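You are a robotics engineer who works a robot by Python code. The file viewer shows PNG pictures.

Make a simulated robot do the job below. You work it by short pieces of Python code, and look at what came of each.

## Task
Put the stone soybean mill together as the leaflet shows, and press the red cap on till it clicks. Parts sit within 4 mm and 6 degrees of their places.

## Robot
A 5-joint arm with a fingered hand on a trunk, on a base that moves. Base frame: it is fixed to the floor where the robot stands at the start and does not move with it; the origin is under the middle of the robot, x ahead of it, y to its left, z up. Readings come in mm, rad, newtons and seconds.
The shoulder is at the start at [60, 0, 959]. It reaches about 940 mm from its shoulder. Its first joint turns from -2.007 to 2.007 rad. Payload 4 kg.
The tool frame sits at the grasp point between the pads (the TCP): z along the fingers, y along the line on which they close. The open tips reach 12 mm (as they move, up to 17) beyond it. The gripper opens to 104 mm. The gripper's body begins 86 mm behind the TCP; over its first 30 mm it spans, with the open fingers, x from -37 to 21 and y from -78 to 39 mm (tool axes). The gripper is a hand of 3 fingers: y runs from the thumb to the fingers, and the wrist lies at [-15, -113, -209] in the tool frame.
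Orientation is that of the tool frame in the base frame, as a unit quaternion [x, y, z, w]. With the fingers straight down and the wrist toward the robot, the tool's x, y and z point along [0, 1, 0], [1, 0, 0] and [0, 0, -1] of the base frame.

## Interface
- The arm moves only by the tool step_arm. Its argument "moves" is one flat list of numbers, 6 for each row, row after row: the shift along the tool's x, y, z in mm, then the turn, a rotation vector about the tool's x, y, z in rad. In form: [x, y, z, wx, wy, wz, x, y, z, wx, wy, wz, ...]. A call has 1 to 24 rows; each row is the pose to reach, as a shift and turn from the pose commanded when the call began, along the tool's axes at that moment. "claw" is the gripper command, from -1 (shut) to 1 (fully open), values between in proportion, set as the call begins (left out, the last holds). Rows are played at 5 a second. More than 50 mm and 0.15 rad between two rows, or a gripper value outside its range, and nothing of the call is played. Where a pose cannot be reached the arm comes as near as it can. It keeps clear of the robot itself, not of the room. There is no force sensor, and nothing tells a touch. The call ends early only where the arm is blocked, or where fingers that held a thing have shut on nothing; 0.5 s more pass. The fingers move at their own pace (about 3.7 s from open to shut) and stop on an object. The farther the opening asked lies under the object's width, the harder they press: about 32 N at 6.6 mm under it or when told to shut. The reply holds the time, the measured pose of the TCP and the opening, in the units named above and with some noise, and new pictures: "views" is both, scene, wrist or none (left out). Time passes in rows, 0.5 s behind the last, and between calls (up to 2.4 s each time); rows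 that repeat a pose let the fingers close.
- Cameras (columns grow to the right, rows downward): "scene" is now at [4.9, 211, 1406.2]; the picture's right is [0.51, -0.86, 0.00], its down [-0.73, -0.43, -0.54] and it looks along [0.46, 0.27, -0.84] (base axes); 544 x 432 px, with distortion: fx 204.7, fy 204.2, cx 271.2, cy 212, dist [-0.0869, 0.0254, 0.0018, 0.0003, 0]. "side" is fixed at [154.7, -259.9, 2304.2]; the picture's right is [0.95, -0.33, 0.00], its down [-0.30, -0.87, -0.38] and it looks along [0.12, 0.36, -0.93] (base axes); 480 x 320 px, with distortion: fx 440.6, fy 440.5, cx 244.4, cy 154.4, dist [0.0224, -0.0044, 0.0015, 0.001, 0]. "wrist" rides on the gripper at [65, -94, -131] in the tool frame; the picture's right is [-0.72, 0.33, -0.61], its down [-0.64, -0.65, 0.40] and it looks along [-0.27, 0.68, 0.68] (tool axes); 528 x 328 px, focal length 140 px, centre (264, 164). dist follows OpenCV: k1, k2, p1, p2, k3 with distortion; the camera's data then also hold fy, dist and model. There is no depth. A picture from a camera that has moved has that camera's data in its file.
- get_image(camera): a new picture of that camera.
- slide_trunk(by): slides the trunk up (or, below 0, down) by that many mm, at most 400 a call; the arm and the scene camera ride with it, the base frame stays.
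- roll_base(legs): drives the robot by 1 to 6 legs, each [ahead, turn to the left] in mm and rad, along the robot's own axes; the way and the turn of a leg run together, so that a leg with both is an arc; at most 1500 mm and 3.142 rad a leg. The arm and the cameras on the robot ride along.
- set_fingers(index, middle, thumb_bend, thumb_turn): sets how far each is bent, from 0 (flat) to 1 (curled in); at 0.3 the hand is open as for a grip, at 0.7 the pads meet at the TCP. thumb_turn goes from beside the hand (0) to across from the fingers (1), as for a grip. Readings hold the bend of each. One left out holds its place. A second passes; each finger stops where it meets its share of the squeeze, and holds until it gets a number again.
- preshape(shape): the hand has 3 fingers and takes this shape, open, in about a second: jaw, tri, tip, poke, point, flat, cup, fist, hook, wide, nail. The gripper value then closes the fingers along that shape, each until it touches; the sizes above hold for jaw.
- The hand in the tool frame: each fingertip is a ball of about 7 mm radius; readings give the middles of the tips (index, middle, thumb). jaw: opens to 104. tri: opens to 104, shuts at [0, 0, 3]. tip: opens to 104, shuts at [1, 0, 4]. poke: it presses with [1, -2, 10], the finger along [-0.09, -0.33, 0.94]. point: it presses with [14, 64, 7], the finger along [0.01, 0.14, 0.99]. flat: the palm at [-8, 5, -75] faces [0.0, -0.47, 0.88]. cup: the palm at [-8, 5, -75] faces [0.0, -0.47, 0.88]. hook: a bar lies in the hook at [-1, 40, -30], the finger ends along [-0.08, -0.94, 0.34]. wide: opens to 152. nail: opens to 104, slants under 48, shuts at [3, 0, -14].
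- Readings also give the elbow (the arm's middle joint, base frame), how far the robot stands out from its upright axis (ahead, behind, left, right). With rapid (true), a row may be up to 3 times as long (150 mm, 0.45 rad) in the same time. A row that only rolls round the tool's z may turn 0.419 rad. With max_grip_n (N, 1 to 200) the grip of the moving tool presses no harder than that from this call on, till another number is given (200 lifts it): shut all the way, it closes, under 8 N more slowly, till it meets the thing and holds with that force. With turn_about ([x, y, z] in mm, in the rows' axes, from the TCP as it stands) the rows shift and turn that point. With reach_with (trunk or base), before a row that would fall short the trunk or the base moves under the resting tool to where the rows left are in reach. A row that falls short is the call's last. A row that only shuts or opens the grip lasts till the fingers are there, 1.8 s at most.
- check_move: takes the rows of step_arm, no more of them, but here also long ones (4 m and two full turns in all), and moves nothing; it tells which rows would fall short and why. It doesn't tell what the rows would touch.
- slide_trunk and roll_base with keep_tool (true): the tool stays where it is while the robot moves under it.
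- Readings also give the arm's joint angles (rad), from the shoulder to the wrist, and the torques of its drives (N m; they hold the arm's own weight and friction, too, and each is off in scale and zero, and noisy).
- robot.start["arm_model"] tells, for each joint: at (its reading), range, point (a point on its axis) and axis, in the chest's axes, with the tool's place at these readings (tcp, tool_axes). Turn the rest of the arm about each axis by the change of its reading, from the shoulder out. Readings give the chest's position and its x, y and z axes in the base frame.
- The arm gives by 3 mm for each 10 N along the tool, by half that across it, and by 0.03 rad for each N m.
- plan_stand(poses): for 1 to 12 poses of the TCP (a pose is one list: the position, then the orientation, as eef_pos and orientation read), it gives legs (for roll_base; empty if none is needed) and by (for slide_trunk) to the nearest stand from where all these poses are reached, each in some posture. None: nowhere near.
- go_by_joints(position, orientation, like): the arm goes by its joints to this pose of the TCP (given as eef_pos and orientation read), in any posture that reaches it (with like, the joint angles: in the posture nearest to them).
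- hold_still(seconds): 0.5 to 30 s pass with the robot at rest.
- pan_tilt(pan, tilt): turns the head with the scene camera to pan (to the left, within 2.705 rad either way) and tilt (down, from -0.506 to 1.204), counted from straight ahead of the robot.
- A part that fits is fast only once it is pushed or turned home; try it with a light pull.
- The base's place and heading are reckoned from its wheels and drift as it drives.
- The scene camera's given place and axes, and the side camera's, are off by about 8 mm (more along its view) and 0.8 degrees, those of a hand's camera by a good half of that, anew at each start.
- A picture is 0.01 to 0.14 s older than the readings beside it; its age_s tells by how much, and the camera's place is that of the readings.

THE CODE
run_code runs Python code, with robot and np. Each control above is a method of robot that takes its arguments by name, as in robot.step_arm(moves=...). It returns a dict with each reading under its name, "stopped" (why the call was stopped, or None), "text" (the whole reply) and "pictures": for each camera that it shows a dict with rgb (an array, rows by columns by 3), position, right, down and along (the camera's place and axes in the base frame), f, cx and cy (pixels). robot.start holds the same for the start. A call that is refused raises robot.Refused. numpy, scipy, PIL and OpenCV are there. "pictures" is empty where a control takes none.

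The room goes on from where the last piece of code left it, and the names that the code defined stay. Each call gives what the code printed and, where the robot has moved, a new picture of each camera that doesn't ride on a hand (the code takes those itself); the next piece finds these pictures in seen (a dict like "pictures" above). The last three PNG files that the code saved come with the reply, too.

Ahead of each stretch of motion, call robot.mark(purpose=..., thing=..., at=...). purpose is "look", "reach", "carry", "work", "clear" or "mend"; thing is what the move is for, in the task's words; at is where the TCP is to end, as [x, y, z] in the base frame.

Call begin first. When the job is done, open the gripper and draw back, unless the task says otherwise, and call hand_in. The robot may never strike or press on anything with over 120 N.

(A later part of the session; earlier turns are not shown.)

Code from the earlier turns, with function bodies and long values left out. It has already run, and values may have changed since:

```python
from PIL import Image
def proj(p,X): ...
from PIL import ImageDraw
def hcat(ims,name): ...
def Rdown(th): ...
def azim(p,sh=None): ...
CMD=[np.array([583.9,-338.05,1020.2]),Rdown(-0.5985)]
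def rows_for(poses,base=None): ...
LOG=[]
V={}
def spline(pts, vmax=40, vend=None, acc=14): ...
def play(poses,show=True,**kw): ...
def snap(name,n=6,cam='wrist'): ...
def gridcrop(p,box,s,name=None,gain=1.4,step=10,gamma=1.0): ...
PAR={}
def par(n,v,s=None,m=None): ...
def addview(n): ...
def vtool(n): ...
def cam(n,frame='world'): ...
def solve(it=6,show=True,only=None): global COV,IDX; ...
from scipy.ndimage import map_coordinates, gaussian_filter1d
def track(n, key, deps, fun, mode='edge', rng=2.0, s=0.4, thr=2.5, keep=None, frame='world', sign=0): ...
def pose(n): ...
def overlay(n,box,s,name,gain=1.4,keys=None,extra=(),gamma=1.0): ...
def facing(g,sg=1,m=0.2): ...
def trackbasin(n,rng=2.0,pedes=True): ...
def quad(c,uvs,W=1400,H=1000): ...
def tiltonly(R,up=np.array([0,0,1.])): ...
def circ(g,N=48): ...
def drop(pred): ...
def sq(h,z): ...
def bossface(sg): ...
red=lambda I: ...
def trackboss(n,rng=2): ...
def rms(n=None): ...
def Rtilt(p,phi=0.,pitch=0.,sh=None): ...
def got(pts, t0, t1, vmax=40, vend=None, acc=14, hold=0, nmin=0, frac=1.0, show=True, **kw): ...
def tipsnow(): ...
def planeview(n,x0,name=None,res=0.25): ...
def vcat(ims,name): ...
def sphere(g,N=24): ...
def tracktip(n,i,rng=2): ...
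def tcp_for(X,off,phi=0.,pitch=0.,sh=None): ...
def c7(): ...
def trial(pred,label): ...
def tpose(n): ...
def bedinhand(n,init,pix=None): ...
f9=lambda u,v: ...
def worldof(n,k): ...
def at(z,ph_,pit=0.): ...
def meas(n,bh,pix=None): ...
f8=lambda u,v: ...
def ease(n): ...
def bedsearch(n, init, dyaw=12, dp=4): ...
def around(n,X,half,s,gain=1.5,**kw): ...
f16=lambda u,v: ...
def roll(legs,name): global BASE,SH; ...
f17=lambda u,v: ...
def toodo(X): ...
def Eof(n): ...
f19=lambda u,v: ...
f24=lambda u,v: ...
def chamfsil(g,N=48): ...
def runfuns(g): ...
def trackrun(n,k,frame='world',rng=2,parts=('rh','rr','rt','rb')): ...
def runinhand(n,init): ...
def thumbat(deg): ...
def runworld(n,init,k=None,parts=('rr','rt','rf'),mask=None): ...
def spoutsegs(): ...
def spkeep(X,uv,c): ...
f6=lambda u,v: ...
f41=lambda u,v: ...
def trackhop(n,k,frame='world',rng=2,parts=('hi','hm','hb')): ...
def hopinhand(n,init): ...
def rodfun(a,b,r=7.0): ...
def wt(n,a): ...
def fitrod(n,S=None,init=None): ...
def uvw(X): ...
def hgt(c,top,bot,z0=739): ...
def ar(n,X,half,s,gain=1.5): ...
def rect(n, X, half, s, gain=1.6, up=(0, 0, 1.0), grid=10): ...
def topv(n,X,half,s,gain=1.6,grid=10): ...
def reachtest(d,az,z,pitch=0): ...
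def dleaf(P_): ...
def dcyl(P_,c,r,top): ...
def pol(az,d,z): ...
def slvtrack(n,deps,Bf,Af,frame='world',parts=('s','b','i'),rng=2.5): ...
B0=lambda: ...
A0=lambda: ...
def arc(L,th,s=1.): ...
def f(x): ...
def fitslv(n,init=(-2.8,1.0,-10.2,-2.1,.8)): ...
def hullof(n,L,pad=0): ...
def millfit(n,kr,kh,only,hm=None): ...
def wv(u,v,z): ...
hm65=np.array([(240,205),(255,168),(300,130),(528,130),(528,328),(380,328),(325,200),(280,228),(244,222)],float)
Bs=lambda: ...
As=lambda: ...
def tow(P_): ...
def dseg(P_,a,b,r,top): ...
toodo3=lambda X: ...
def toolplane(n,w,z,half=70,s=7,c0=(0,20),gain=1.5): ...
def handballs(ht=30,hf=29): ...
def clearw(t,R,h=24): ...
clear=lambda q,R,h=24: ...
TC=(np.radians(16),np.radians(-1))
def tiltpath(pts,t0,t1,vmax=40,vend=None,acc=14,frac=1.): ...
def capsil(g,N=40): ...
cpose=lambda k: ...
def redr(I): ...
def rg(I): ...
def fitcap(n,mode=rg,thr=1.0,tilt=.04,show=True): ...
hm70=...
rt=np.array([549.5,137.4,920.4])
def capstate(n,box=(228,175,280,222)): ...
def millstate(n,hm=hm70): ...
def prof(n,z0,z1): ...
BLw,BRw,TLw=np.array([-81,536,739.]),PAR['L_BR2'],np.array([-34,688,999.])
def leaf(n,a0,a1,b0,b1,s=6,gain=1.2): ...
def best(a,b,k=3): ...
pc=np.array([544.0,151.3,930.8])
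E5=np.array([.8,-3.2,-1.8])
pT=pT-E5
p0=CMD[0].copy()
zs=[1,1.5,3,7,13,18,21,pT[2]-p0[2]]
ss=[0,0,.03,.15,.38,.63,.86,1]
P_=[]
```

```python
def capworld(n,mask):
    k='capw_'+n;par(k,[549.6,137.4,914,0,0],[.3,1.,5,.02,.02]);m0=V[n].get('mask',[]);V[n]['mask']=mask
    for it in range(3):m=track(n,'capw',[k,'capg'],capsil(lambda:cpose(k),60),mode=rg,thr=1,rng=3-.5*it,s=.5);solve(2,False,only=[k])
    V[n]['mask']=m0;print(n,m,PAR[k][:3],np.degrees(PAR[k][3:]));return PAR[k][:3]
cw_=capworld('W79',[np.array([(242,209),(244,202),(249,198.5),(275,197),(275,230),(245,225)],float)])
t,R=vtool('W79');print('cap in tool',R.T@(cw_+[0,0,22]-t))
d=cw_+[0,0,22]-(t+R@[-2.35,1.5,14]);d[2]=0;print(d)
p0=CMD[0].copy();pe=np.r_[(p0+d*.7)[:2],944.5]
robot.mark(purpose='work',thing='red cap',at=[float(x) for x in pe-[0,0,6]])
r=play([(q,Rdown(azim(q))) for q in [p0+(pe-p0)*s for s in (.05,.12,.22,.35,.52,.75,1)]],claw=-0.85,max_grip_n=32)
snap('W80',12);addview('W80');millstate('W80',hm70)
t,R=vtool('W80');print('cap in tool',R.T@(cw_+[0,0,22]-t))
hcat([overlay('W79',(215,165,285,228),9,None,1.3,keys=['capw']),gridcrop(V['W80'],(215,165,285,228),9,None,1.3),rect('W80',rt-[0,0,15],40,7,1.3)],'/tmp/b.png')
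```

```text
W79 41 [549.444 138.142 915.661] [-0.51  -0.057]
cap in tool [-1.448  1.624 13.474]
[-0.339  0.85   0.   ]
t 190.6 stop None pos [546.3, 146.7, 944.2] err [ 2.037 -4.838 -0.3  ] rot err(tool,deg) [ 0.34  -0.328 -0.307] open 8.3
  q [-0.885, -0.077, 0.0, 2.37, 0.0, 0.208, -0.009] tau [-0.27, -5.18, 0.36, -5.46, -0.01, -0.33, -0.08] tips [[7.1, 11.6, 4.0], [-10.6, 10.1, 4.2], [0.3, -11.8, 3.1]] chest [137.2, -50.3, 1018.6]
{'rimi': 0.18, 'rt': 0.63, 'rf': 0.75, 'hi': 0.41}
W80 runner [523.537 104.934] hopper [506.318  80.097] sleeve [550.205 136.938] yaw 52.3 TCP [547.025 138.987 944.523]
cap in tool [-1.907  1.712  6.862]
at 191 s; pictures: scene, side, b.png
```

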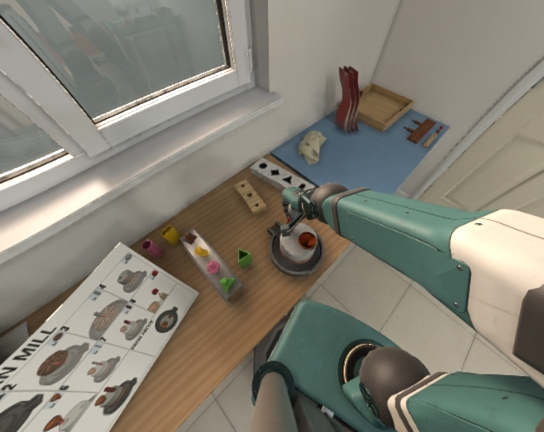

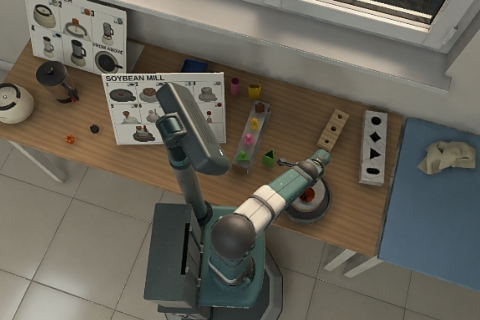

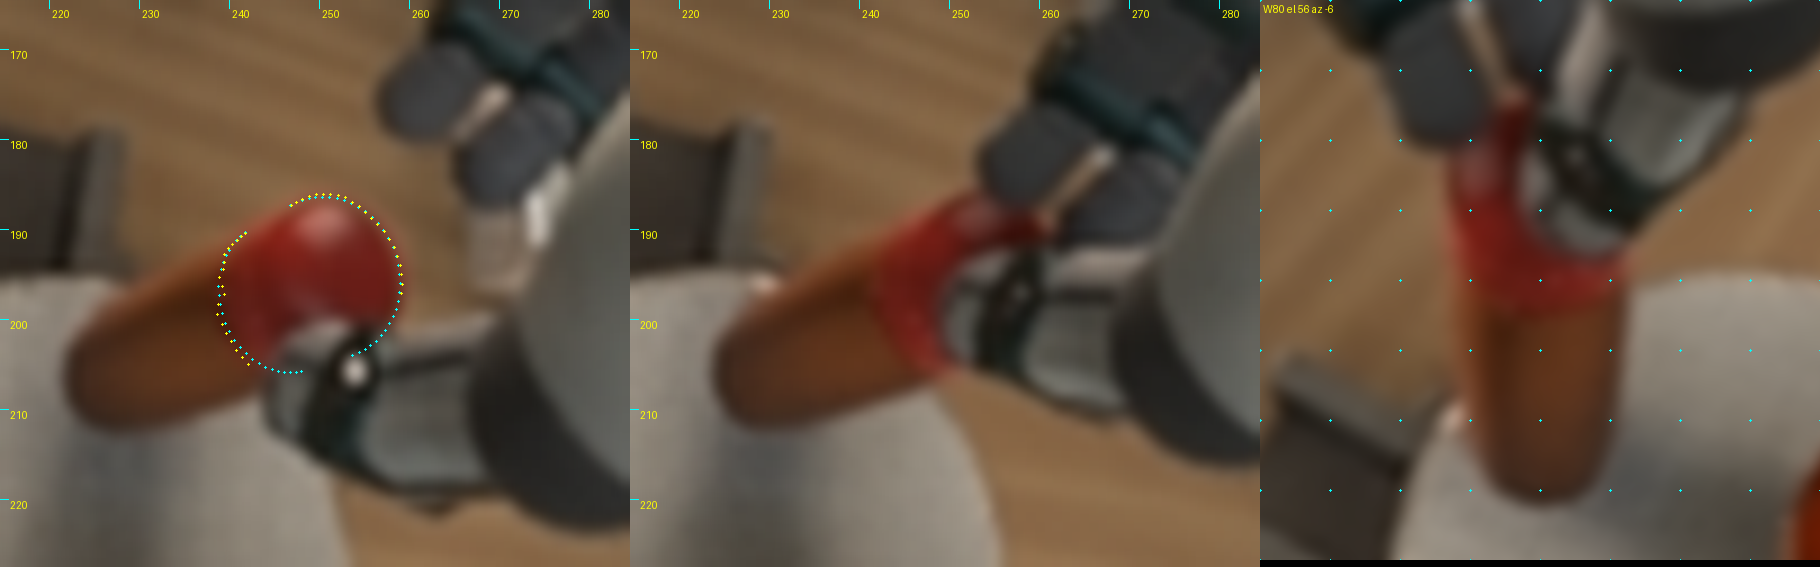

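```python
p0=CMD[0].copy();a=azim(p0);rad=np.array([np.cos(a),np.sin(a),0]);pe=p0+[0,0,-14]-1.8*rad
r=play([(q,Rdown(azim(q))) for q in [p0+(pe-p0)*s for s in (.2,.42,.64,.84,1)]])
snap('W81',12);addview('W81');millstate('W81',hm70)
def capedge(n):
    # height of the red/brown boundary on the handle's near side, and of the sleeve's foot
    c=cam(n);X=np.array([549.6,137.4,0]);v=(X-c['position'])*[1,1,0];v/=np.linalg.norm(v);e=np.array([-v[1],v[0],0])
    A=np.radians(np.linspace(-10,35,10));Z=np.arange(845,925,.1);P_=X+12.4*(-np.cos(A)[:,None]*v+np.sin(A)[:,None]*e)[:,None,:]+Z[None,:,None]*np.array([0,0,1.])
    uv=proj(c,P_.reshape(-1,3)).reshape(10,-1,2)
    I=np.stack([map_coordinates(c['rgb'][...,k].astype(float),[uv[...,1],uv[...,0]],order=3) for k in range(3)],-1).mean(0);o=[]
    for G,m in ((gaussian_filter1d(rg(I),10,order=1),(Z>903)&(Z<922)),(-gaussian_filter1d(I[:,1],10,order=1),(Z>847)&(Z<865))):
        w=np.maximum(G[m]-.4*G[m].max(),0);o.append(round(float((w*Z[m]).sum()/w.sum()),2))
    return o,round(o[0]-o[1],2)
for n in ('W79','W80','W81'):print(n,capedge(n))
hcat([rect(n,rt-[0,0,15],40,7,1.3) for n in ('W80','W81')],'/tmp/b.png')
```

```text
t 192.0 stop None pos [546.7, 147.9, 939.9] err [ 3.994 -2.735  9.4  ] rot err(tool,deg) [-0.599 -0.58  -0.307] open 9.3
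  q [-0.881, -0.068, 0.0, 2.379, 0.0, 0.176, -0.014] tau [-0.13, 4.75, 0.62, 4.2, -0.09, 2.61, -0.3] tips [[7.1, 11.6, 4.0], [-11.2, 7.0, 1.2], [0.3, -11.8, 3.1]] chest [137.8, -51.9, 1019.2]
{'rimi': 0.23, 'rt': 0.6, 'rf': 0.55, 'hi': 0.45}
W81 runner [523.474 104.958] hopper [505.977  80.411] sleeve [549.979 137.033] yaw 52.1 TCP [548.024 138.201 940.651]
W79 ([915.9, 856.66], 59.24)
W80 ([915.68, 856.91], 58.77)
W81 ([913.78, 856.06], 57.72)
at 192 s; pictures: scene, side, b.png
```

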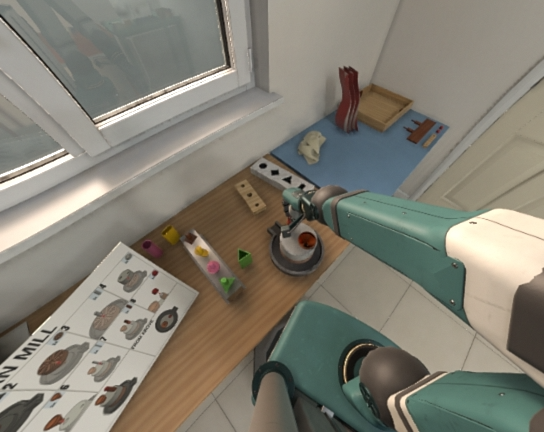

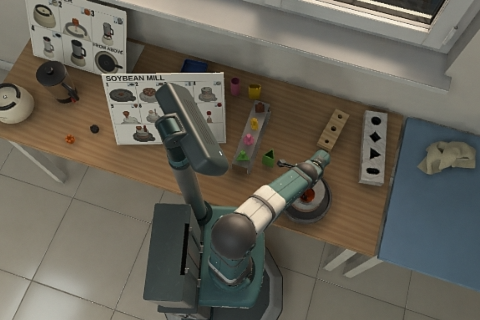

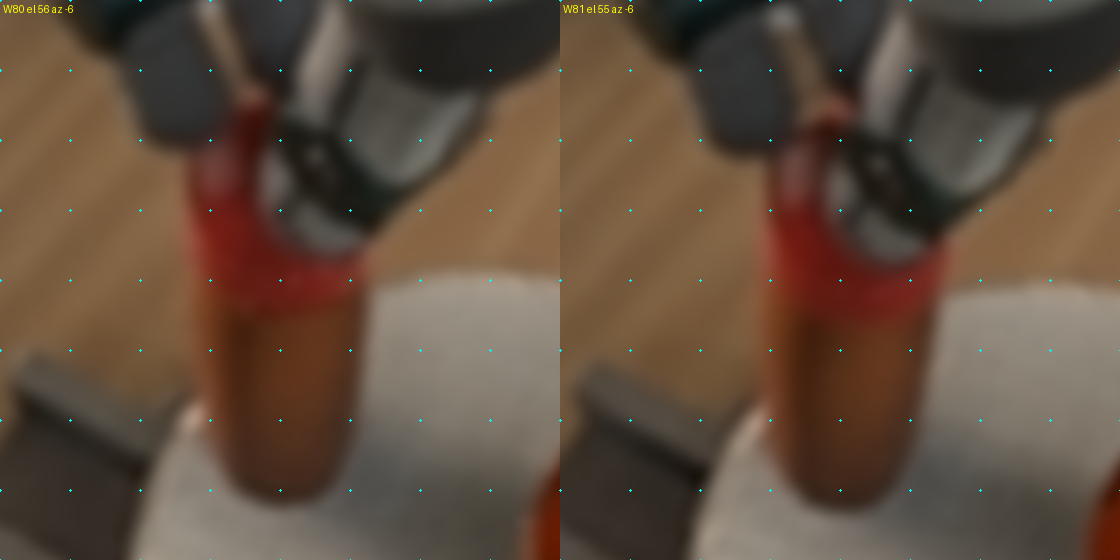

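```python
p0=CMD[0].copy();pe=p0+[0,0,-9]-1.4*rad
r=play([(q,Rdown(azim(q))) for q in [p0+(pe-p0)*s for s in (.3,.6,.85,1)]])
snap('W82',12);addview('W82');millstate('W82',hm70);print(capedge('W82'))
hcat([rect(n,rt-[0,0,15],40,7,1.3) for n in ('W80','W81','W82')],'/tmp/b.png')
```

```text
t 193.3 stop None pos [547.8, 145.7, 940.2] err [ 6.305 -4.233 18.7  ] rot err(tool,deg) [-1.48  -0.734 -0.307] open 8.6
  q [-0.878, -0.072, 0.0, 2.389, 0.0, 0.154, -0.017] tau [0.03, 12.98, 0.19, 12.36, -0.02, 5.02, -0.35] tips [[7.1, 11.6, 4.0], [-11.0, 7.8, 0.9], [0.3, -11.8, 3.1]] chest [135.7, -52.2, 1019.2]
{'rimi': 0.17, 'rt': 0.69, 'rf': 0.54, 'hi': 0.48}
W82 runner [523.377 105.029] hopper [506.229  80.188] sleeve [550.229 136.938] yaw 52.2 TCP [548.92  137.073 941.255]
([915.87, 856.95], 58.92)
at 193 s; pictures: scene, side, b.png
```

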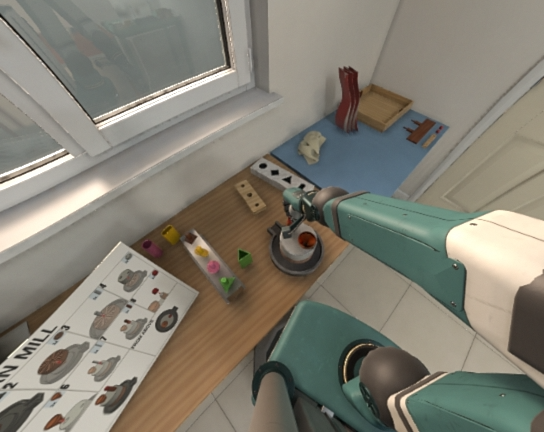

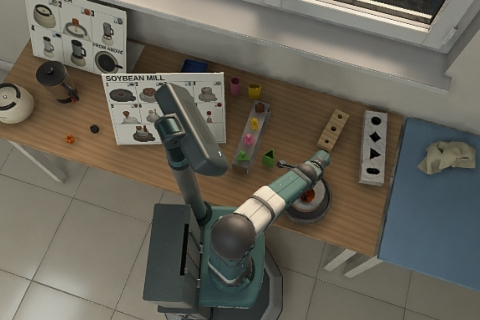

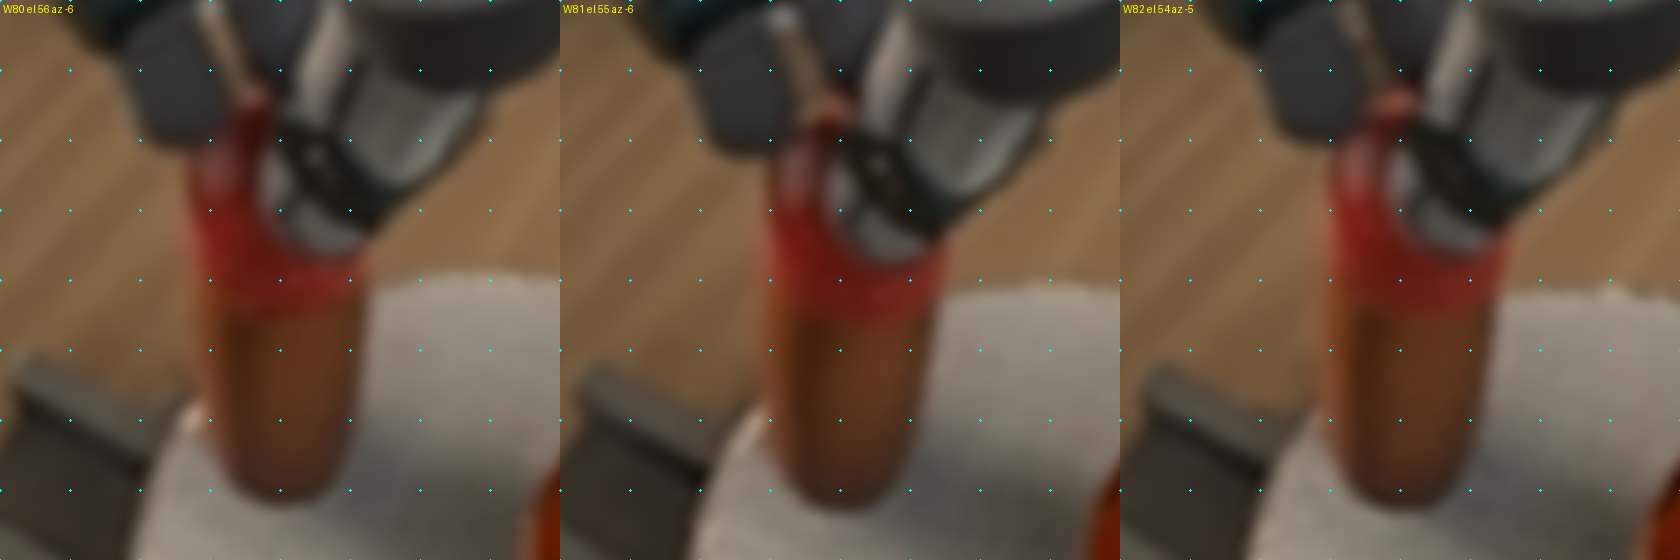

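```python
p0=CMD[0].copy();pu=np.array([544.2,151.3,945.5])
robot.mark(purpose='work',thing='red cap',at=[544.2,151.3,933.])
r=play([(q,Rdown(azim(q))) for q in [p0+(pu-p0)*s for s in (.25,.55,.82,1)]])
r=play([(q,Rdown(azim(q))) for q in [np.r_[pu[:2],z] for z in (945.5,945,944,941.5,938,935,933)]],claw=-0.38,max_grip_n=12)
snap('W83',12);addview('W83');millstate('W83',hm65);print(capedge('W83'))
cw2=capworld('W83',[np.array([(242,209),(244,202),(249,198.5),(275,197),(275,230),(245,225)],float)])
t,R=vtool('W83');print('cap in tool',R.T@(cw2+[0,0,12.5]-t))
hcat([rect(n,rt-[0,0,15],40,7,1.3) for n in ('W79','W83')],'/tmp/b.png')
```

```text
t 194.6 stop None pos [546.1, 146.1, 943.8] err [ 1.9 -5.2 -1.7] rot err(tool,deg) [ 0.241 -0.271 -0.274] open 9.5
  q [-0.881, -0.077, 0.0, 2.37, 0.0, 0.206, -0.01] tau [-0.58, -6.35, 0.73, -6.12, -0.05, -0.65, -0.06] tips [[6.6, 11.7, 4.0], [-10.9, 11.2, 5.4], [0.3, -11.8, 3.1]] chest [138.1, -50.0, 1017.4]
t 196.8 stop None pos [544.3, 146.7, 931.3] err [ 0.1 -4.6 -1.7] rot err(tool,deg) [ 0.241 -0.271 -0.175] open 31.7
  q [-0.883, -0.054, 0.0, 2.389, 0.0, 0.164, -0.009] tau [-0.09, -6.71, 0.05, -6.09, -0.06, -0.66, -0.15] tips [[5.7, 23.7, 4.4], [-11.2, 23.3, 3.6], [0.0, -23.8, 3.2]] chest [138.1, -50.1, 1017.6]
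{'rimi': 0.2, 'rt': 0.5, 'rf': 0.87, 'hi': 0.54}
W83 runner [523.146 105.131] hopper [506.026  80.246] sleeve [550.112 137.058] yaw 52.2 TCP [545.93  137.773 931.269]
([914.64, 856.36], 58.28)
W83 43 [549.478 138.084 914.886] [-0.437 -0.173]
cap in tool [-1.459  3.254  3.879]
at 197 s; pictures: scene, side, b.png
```

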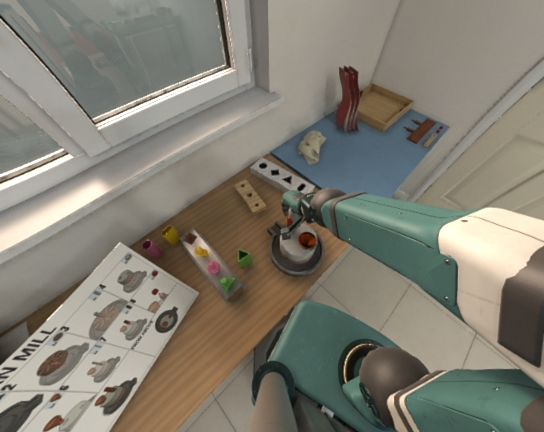

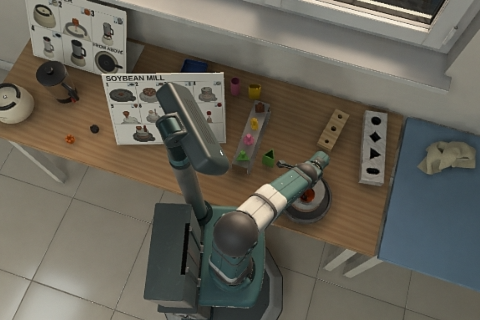

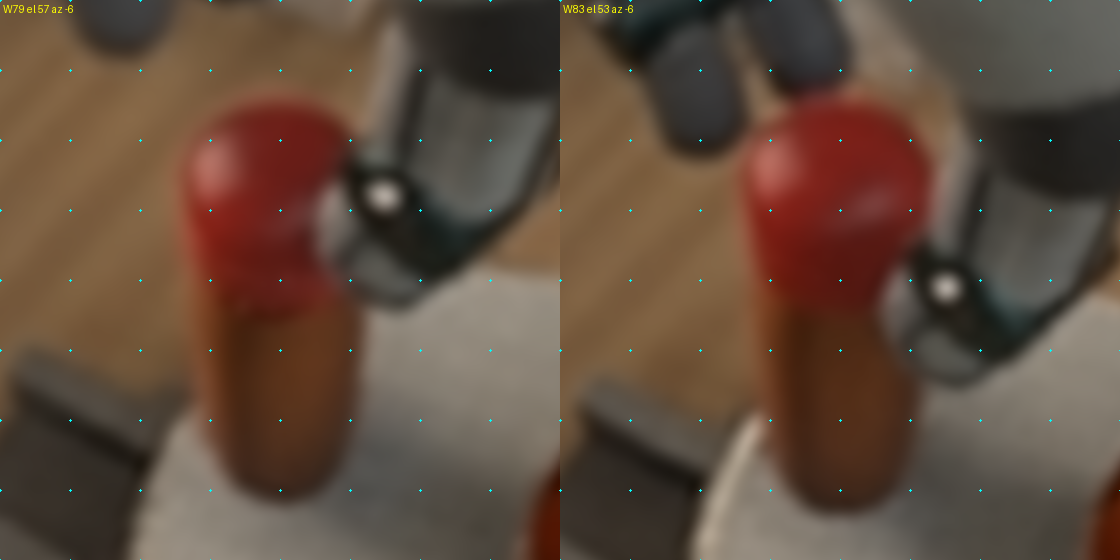

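```python
pg=CMD[0]+CMD[1]@[.7,1.6,0]
r=play([(pg,Rdown(azim(pg)))]*3,claw=-1,max_grip_n=12)
snap('W84',12);addview('W84');millstate('W84',hm70);print(capedge('W84'))
robot.mark(purpose='work',thing='red cap',at=[float(x) for x in pg+[0,0,4]])
r=play([(q,Rdown(azim(q))) for q in (pg+[0,0,2],pg+[0,0,4])])
snap('W85',12);addview('W85');millstate('W85',hm70);print(capedge('W85'))
hcat([rect(n,rt-[0,0,15],40,7,1.3) for n in ('W83','W84','W85')],'/tmp/b.png')
```

```text
t 197.9 stop None pos [546.5, 148.6, 930.1] err [ 1.266 -4.108 -2.9  ] rot err(tool,deg) [ 0.241 -0.271 -0.079] open 19.3
  q [-0.883, -0.049, 0.0, 2.382, 0.0, 0.166, -0.009] tau [-0.71, -6.53, 0.7, -5.93, -0.08, -0.52, -0.08] tips [[5.2, 14.5, 3.8], [-10.6, 16.4, 4.4], [-0.4, -20.4, 3.0]] chest [138.1, -50.1, 1017.6]
{'rimi': 0.27, 'rt': 0.71, 'rf': 0.69, 'hi': 0.48}
W84 runner [523.331 104.906] hopper [505.975  80.391] sleeve [550.052 136.922] yaw 52.1 TCP [547.806 139.146 931.233]
([913.96, 856.41], 57.55)
t 198.8 stop None pos [545.7, 148.3, 934.2] err [ 0.466 -4.408 -2.8  ] rot err(tool,deg) [ 0.34  -0.328 -0.178] open 16.7
  q [-0.885, -0.056, 0.0, 2.379, 0.0, 0.178, -0.009] tau [-0.5, -7.72, 0.68, -7.45, -0.09, -0.67, -0.12] tips [[5.2, 14.5, 3.8], [-10.6, 16.4, 4.4], [-0.8, -17.3, 2.6]] chest [138.1, -50.1, 1017.6]
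{'rimi': 0.21, 'rt': 0.62, 'rf': 1.0, 'hi': 0.52}
W85 runner [523.251 105.043] hopper [505.967  80.336] sleeve [549.949 137.085] yaw 52.2 TCP [547.319 139.573 934.973]
([916.47, 856.3], 60.17)
at 199 s; pictures: scene, side, b.png
```

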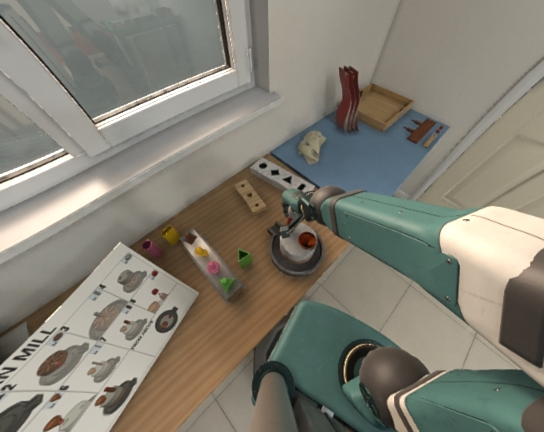

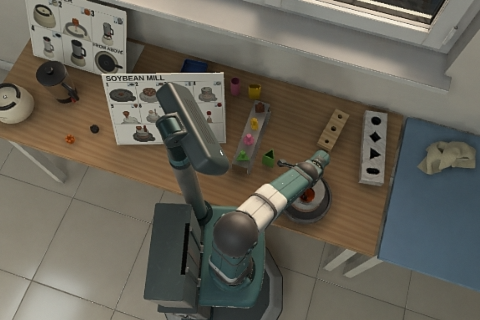

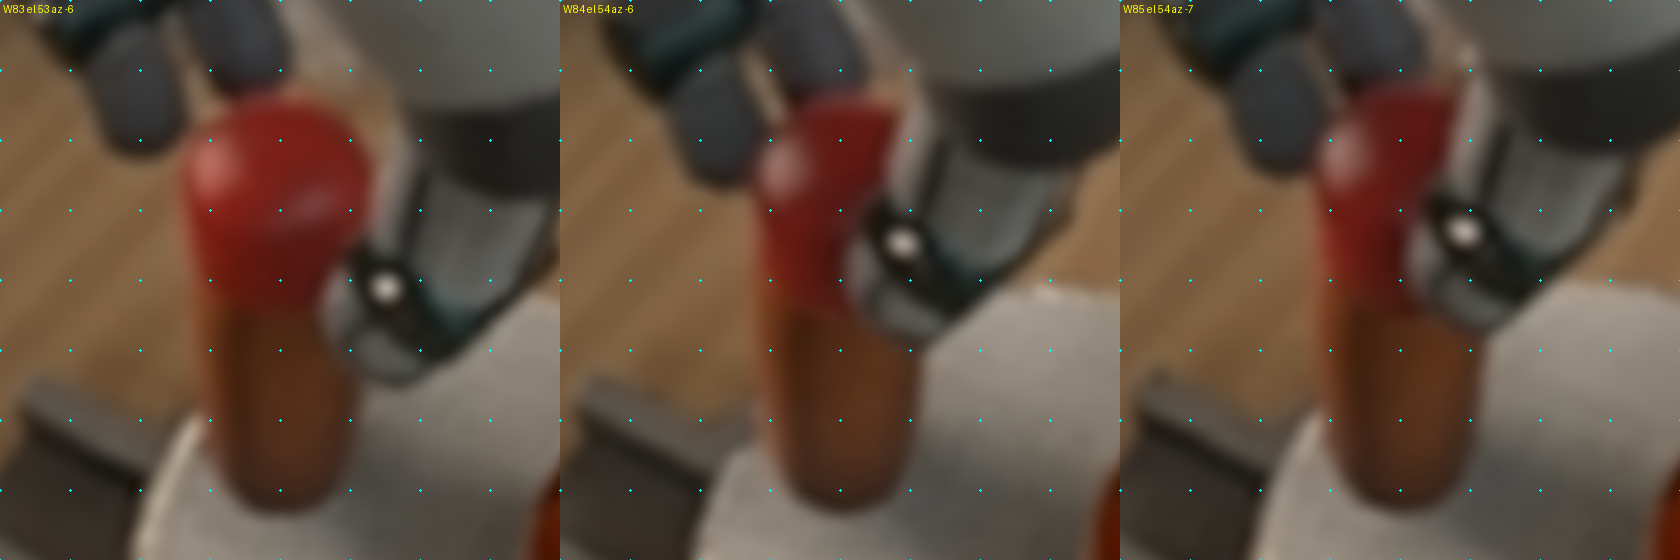

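```python
robot.mark(purpose='work',thing='red cap',at=[float(x) for x in pg+[0,0,19]])
r=play([(q,Rdown(azim(q))) for q in [pg+[0,0,z] for z in (7,12,16.5,19)]])
snap('W86',20);addview('W86');millstate('W86',hm70);print(capedge('W86'))
snap('S86',16,'scene');addview('S86')
hcat([rect(n,rt-[0,0,10],32,9,1.8) for n in ('W65','W84','W86')],'/tmp/b.png')
hcat([rect(n,rt-[0,0,10],50,6,1.4) for n in ('S70','S79','S86')],'/tmp/c.png')
```

```text
t 200.1 stop None pos [547.9, 147.9, 950.9] err [ 2.666 -4.808 -1.1  ] rot err(tool,deg) [ 0.34  -0.328 -0.178] open 17.7
  q [-0.885, -0.087, 0.0, 2.356, 0.0, 0.234, -0.009] tau [-0.37, -6.81, 0.35, -7.12, -0.06, -0.85, -0.02] tips [[5.3, 13.2, 3.6], [-10.6, 16.4, 4.4], [-0.8, -17.3, 2.6]] chest [138.2, -50.1, 1017.6]
{'rimi': 0.24, 'rt': 0.44, 'rf': 1.11, 'hi': 0.46}
W86 runner [523.23  105.127] hopper [506.252  80.322] sleeve [550.301 137.203] yaw 52.2 TCP [548.052 139.778 950.978]
([903.34, 856.92], 46.42)
at 200 s; pictures: scene, side, b.png, c.png
```

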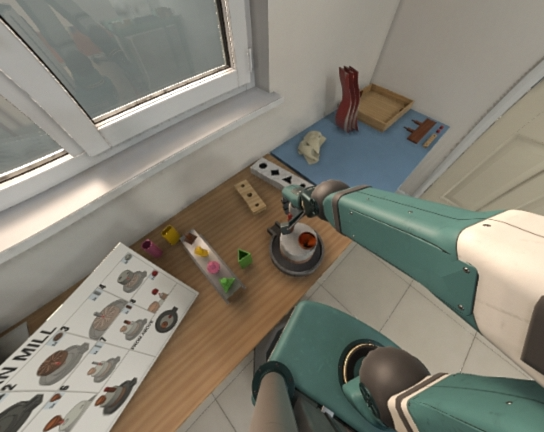

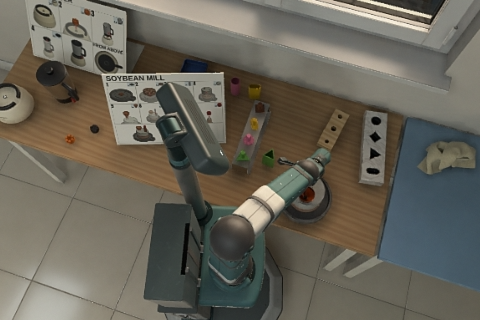

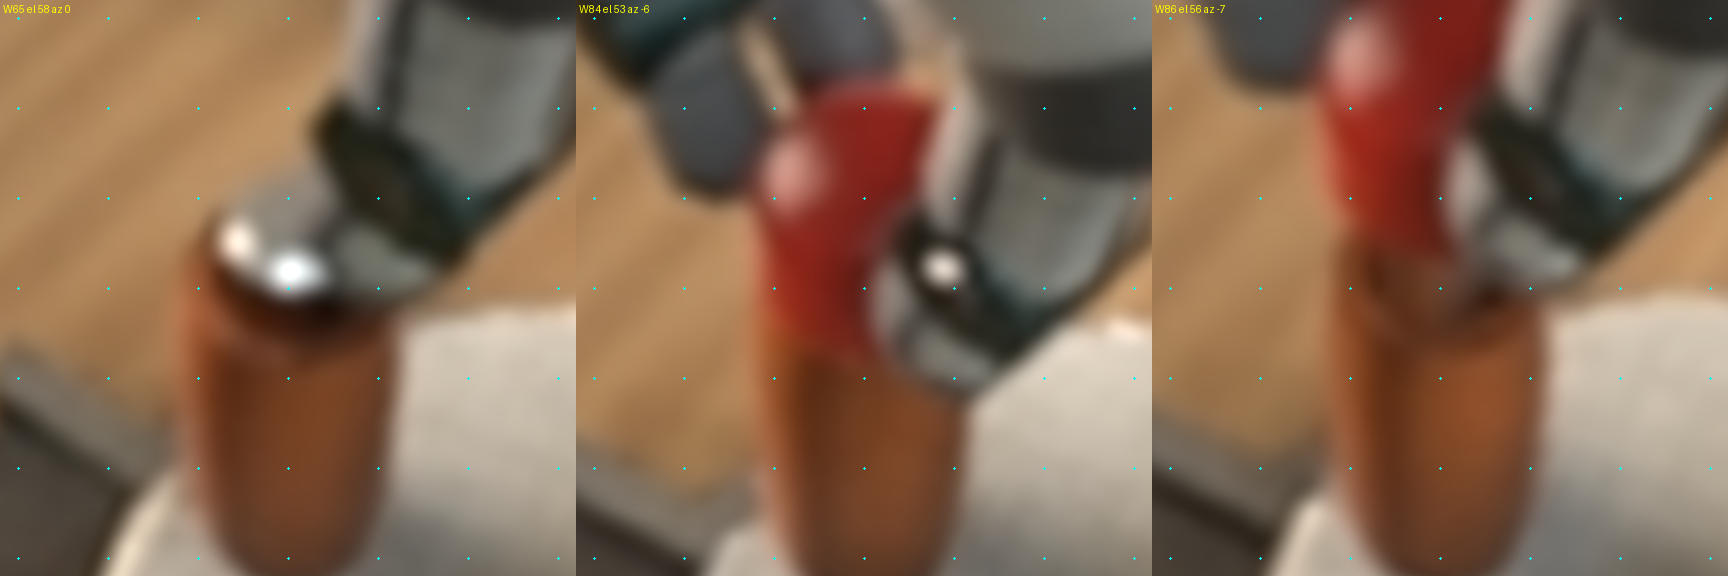

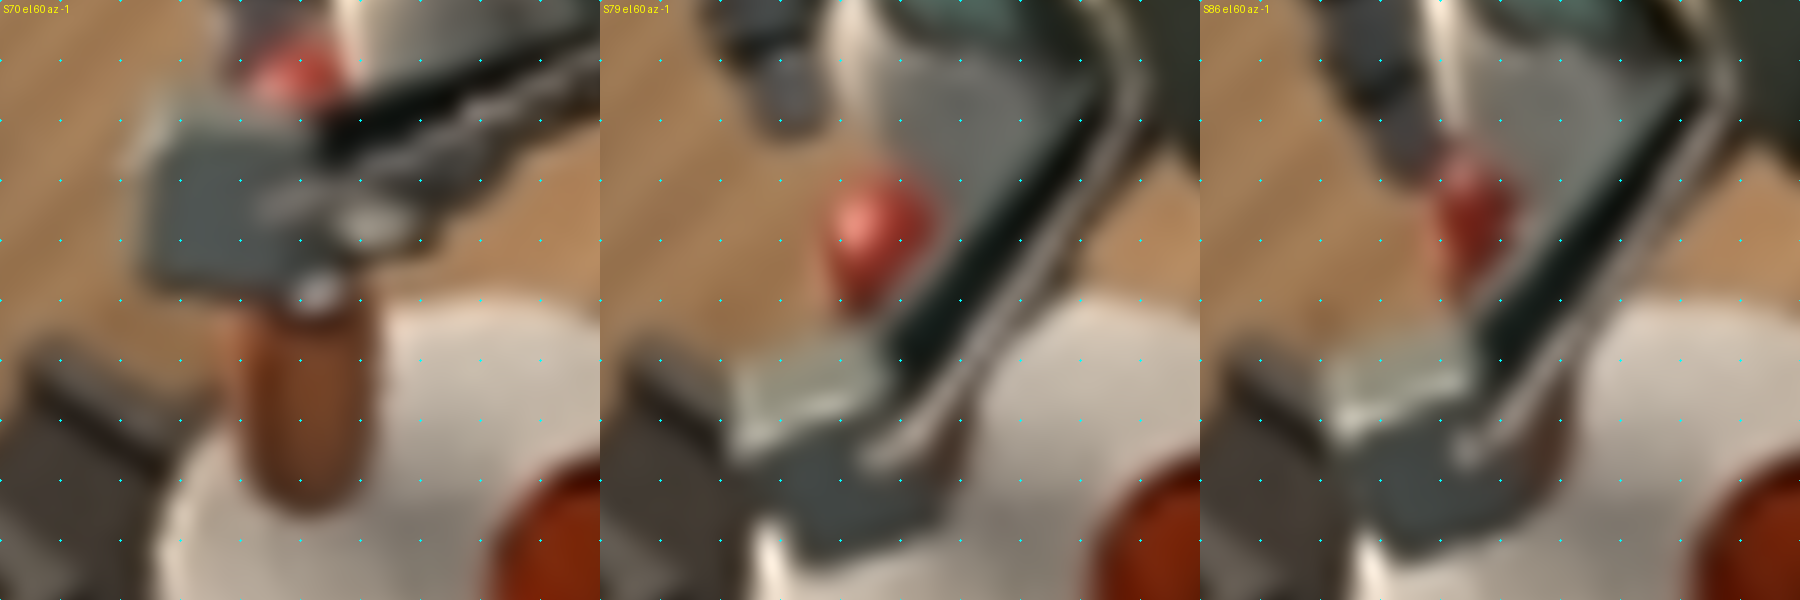

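```python
T_=[LOG[-1]['joint torques']]+[robot.hold_still(seconds=0.5)['joint torques'] for _ in range(4)]
T_=np.array(T_)[:,[1,3,5]];print(T_,T_.mean(0),T_.std(0,ddof=1))
snap('W87',30);addview('W87');millstate('W87',hm70)
hcat([rect(n,rt-[0,0,3],18,16,2.4) for n in ('W65','W70','W87')],'/tmp/b.png')
```

```text
[[-6.81 -7.12 -0.85]
 [-7.16 -7.31 -0.83]
 [-7.17 -7.34 -0.7 ]
 [-7.13 -6.95 -0.83]
 [-7.42 -6.66 -0.86]] [-7.138 -7.076 -0.814] [0.217 0.281 0.065]
{'rimi': 0.23, 'rt': 0.45, 'rf': 1.06, 'hi': 0.66}
W87 runner [523.354 105.069] hopper [506.227  80.176] sleeve [550.381 137.052] yaw 52.2 TCP [548.1   139.818 951.019]
at 202 s; pictures: scene, side, b.png
```

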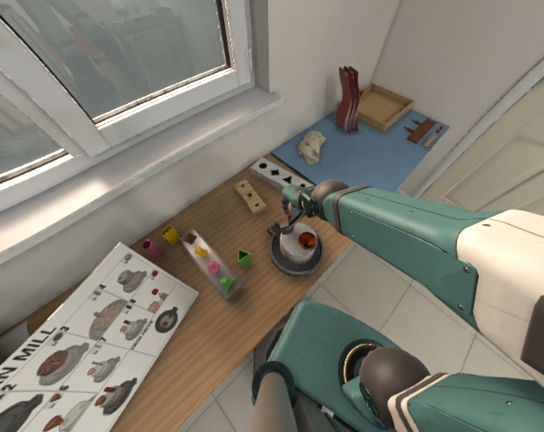

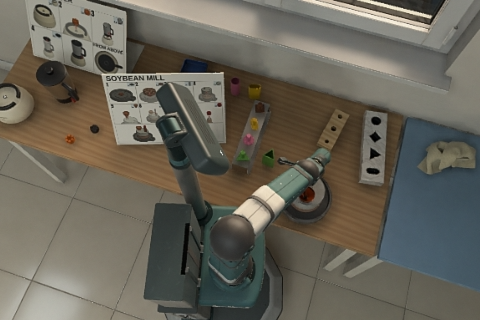

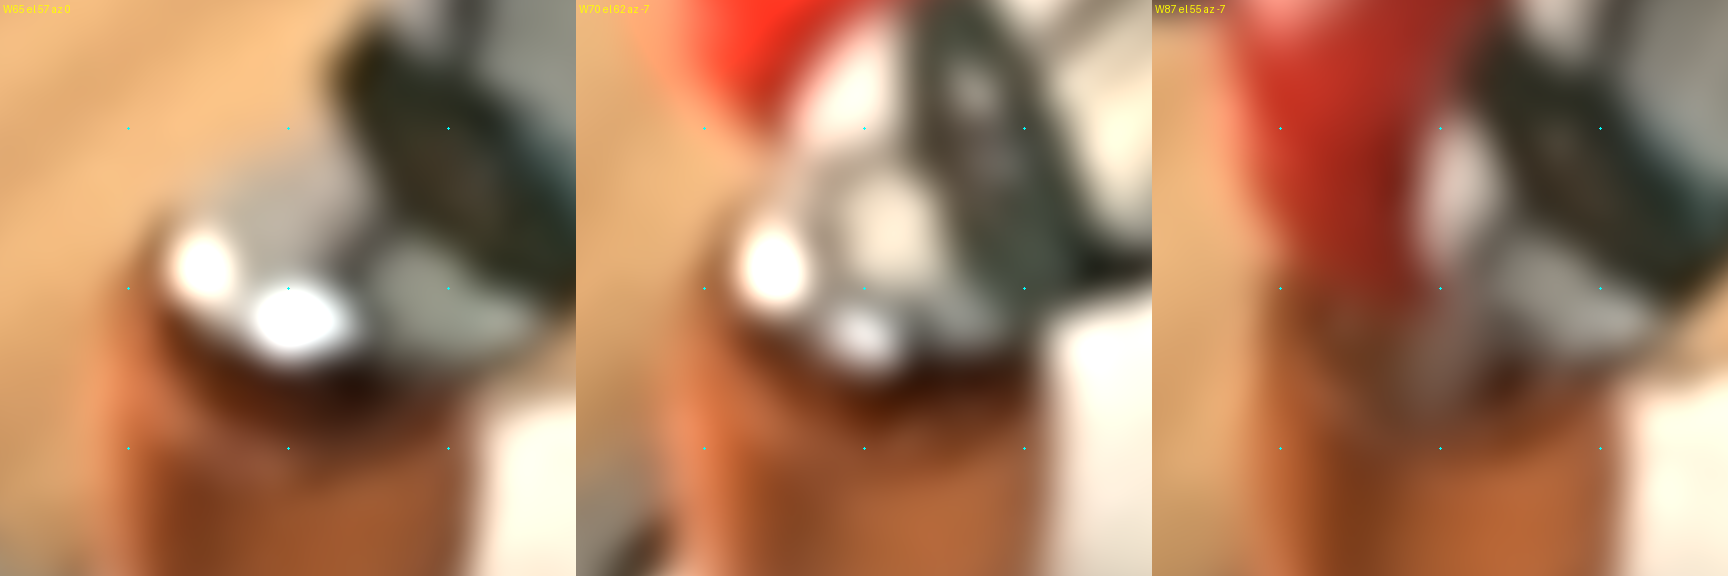

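```python
pe=pg+[-.3,-.3,-2.5]
robot.mark(purpose='work',thing='red cap',at=[float(x) for x in pe])
p0=CMD[0].copy()
r=play([(q,Rdown(azim(q))) for q in [p0+(pe-p0)*s for s in (.14,.38,.62,.8,.92,1)]])
snap('W88',12);addview('W88');millstate('W88',hm70);print(capedge('W88'))
hcat([rect(n,rt-[0,0,15],40,7,1.3) for n in ('W84','W88')],'/tmp/b.png')
```

```text
t 203.5 stop None pos [545.1, 147.5, 931.3] err [ 0.166 -4.908  0.8  ] rot err(tool,deg) [ 0.184 -0.37  -0.193] open 17.5
  q [-0.885, -0.049, 0.0, 2.386, 0.0, 0.162, -0.007] tau [-1.0, -4.98, 0.71, -4.67, -0.08, -0.36, 0.0] tips [[6.7, 13.3, 3.8], [-10.6, 16.4, 4.4], [0.5, -18.1, 3.4]] chest [137.9, -50.2, 1017.7]
{'rimi': 0.25, 'rt': 0.43, 'rf': 0.4, 'hi': 0.46}
W88 runner [523.439 104.862] hopper [506.178  80.049] sleeve [550.043 136.812] yaw 52.3 TCP [546.813 139.244 931.458]
([912.94, 856.39], 56.55)
at 204 s; pictures: scene, side, b.png
```

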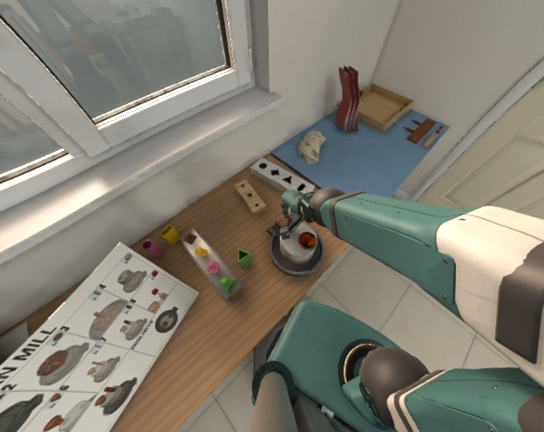

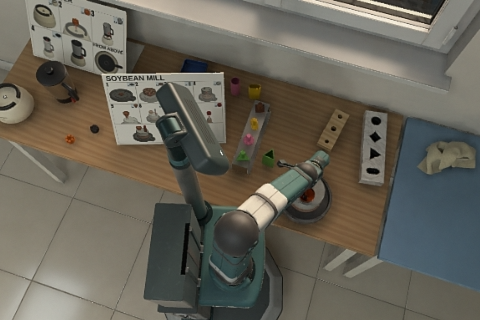

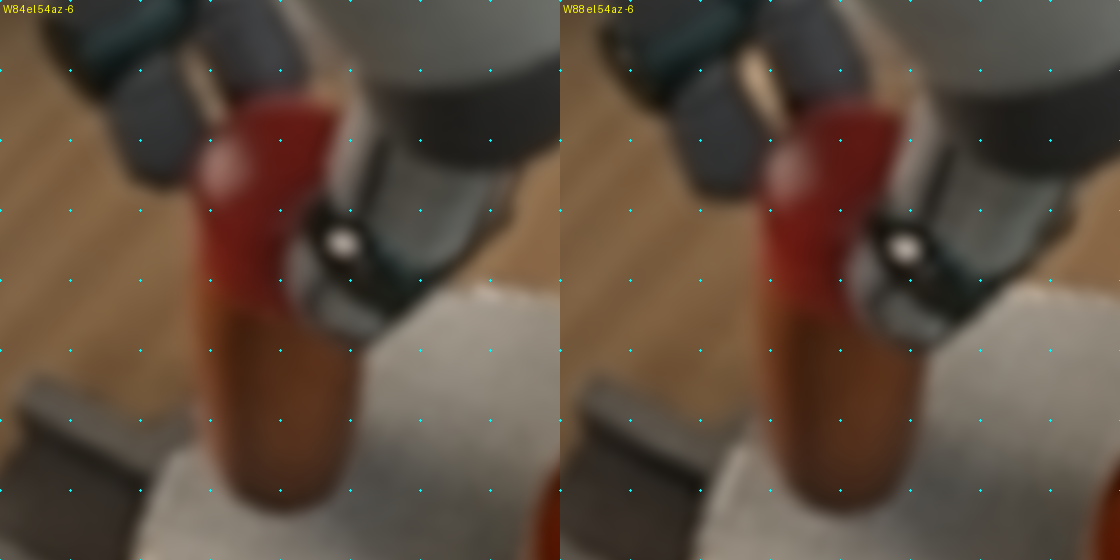

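```python
p0=CMD[0].copy();pe=pol(8,440,1050)
robot.mark(purpose='clear',thing='red cap',at=[float(x) for x in pe])
Q=[p0+[0,0,z] for z in (1.5,2,3)]+spline([p0+[0,0,3],p0+[0,0,40],pol(24,422,1020),pe],32,10,8)
P_=[(q,Rdown(azim(q))) for q in Q];print(np.round(Q)[:9]);tx=robot.check_move(moves=rows_for(P_))['text'];print(tx[:60]);assert tx.startswith('every')
r=play(P_,claw=0.6)
snap('W89',16);addview('W89');snap('S89',16,'scene');addview('S89');snap('C89',16,'side');addview('C89')
gridcrop(V['W89'],(0,0,528,328),3,'/tmp/a.png',1.3,20)
hcat([rect(n,[524,104,840],130,2.4,1.3,grid=1000) for n in ('W89','S89','C89')],'/tmp/b.png')
hcat([gridcrop(V['S0'],(0,0,480,260),2,None,1.5,1000),gridcrop(V['C89'],(0,0,480,260),2,None,1.5,1000)],'/tmp/c.png')
```

```text
[[ 545.  152.  932.]
 [ 545.  152.  932.]
 [ 545.  152.  934.]
 [ 545.  152.  939.]
 [ 545.  152.  952.]
 [ 545.  152.  974.]
 [ 555.  138.  996.]
 [ 570.  116. 1012.]
 [ 584.   91. 1025.]]
every row is in reach
fingertips at the last pose, as now be
t 206.8 stop None pos [629.2, -12.0, 1049.8] err [ 0.544 -3.289 -0.2  ] rot err(tool,deg) [ 0.085 -0.077 -0.168] open 84.8
  q [-0.466, -0.155, 0.0, 2.114, 0.0, 0.538, -0.002] tau [-0.18, -6.69, 0.32, -7.32, -0.04, -0.72, -0.16] tips [[6.3, 46.9, 3.7], [-11.6, 48.6, 3.9], [0.2, -50.4, 2.8]] chest [138.0, -50.1, 1017.6]
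at 207 s; pictures: scene, side, a.png, b.png, c.png
```

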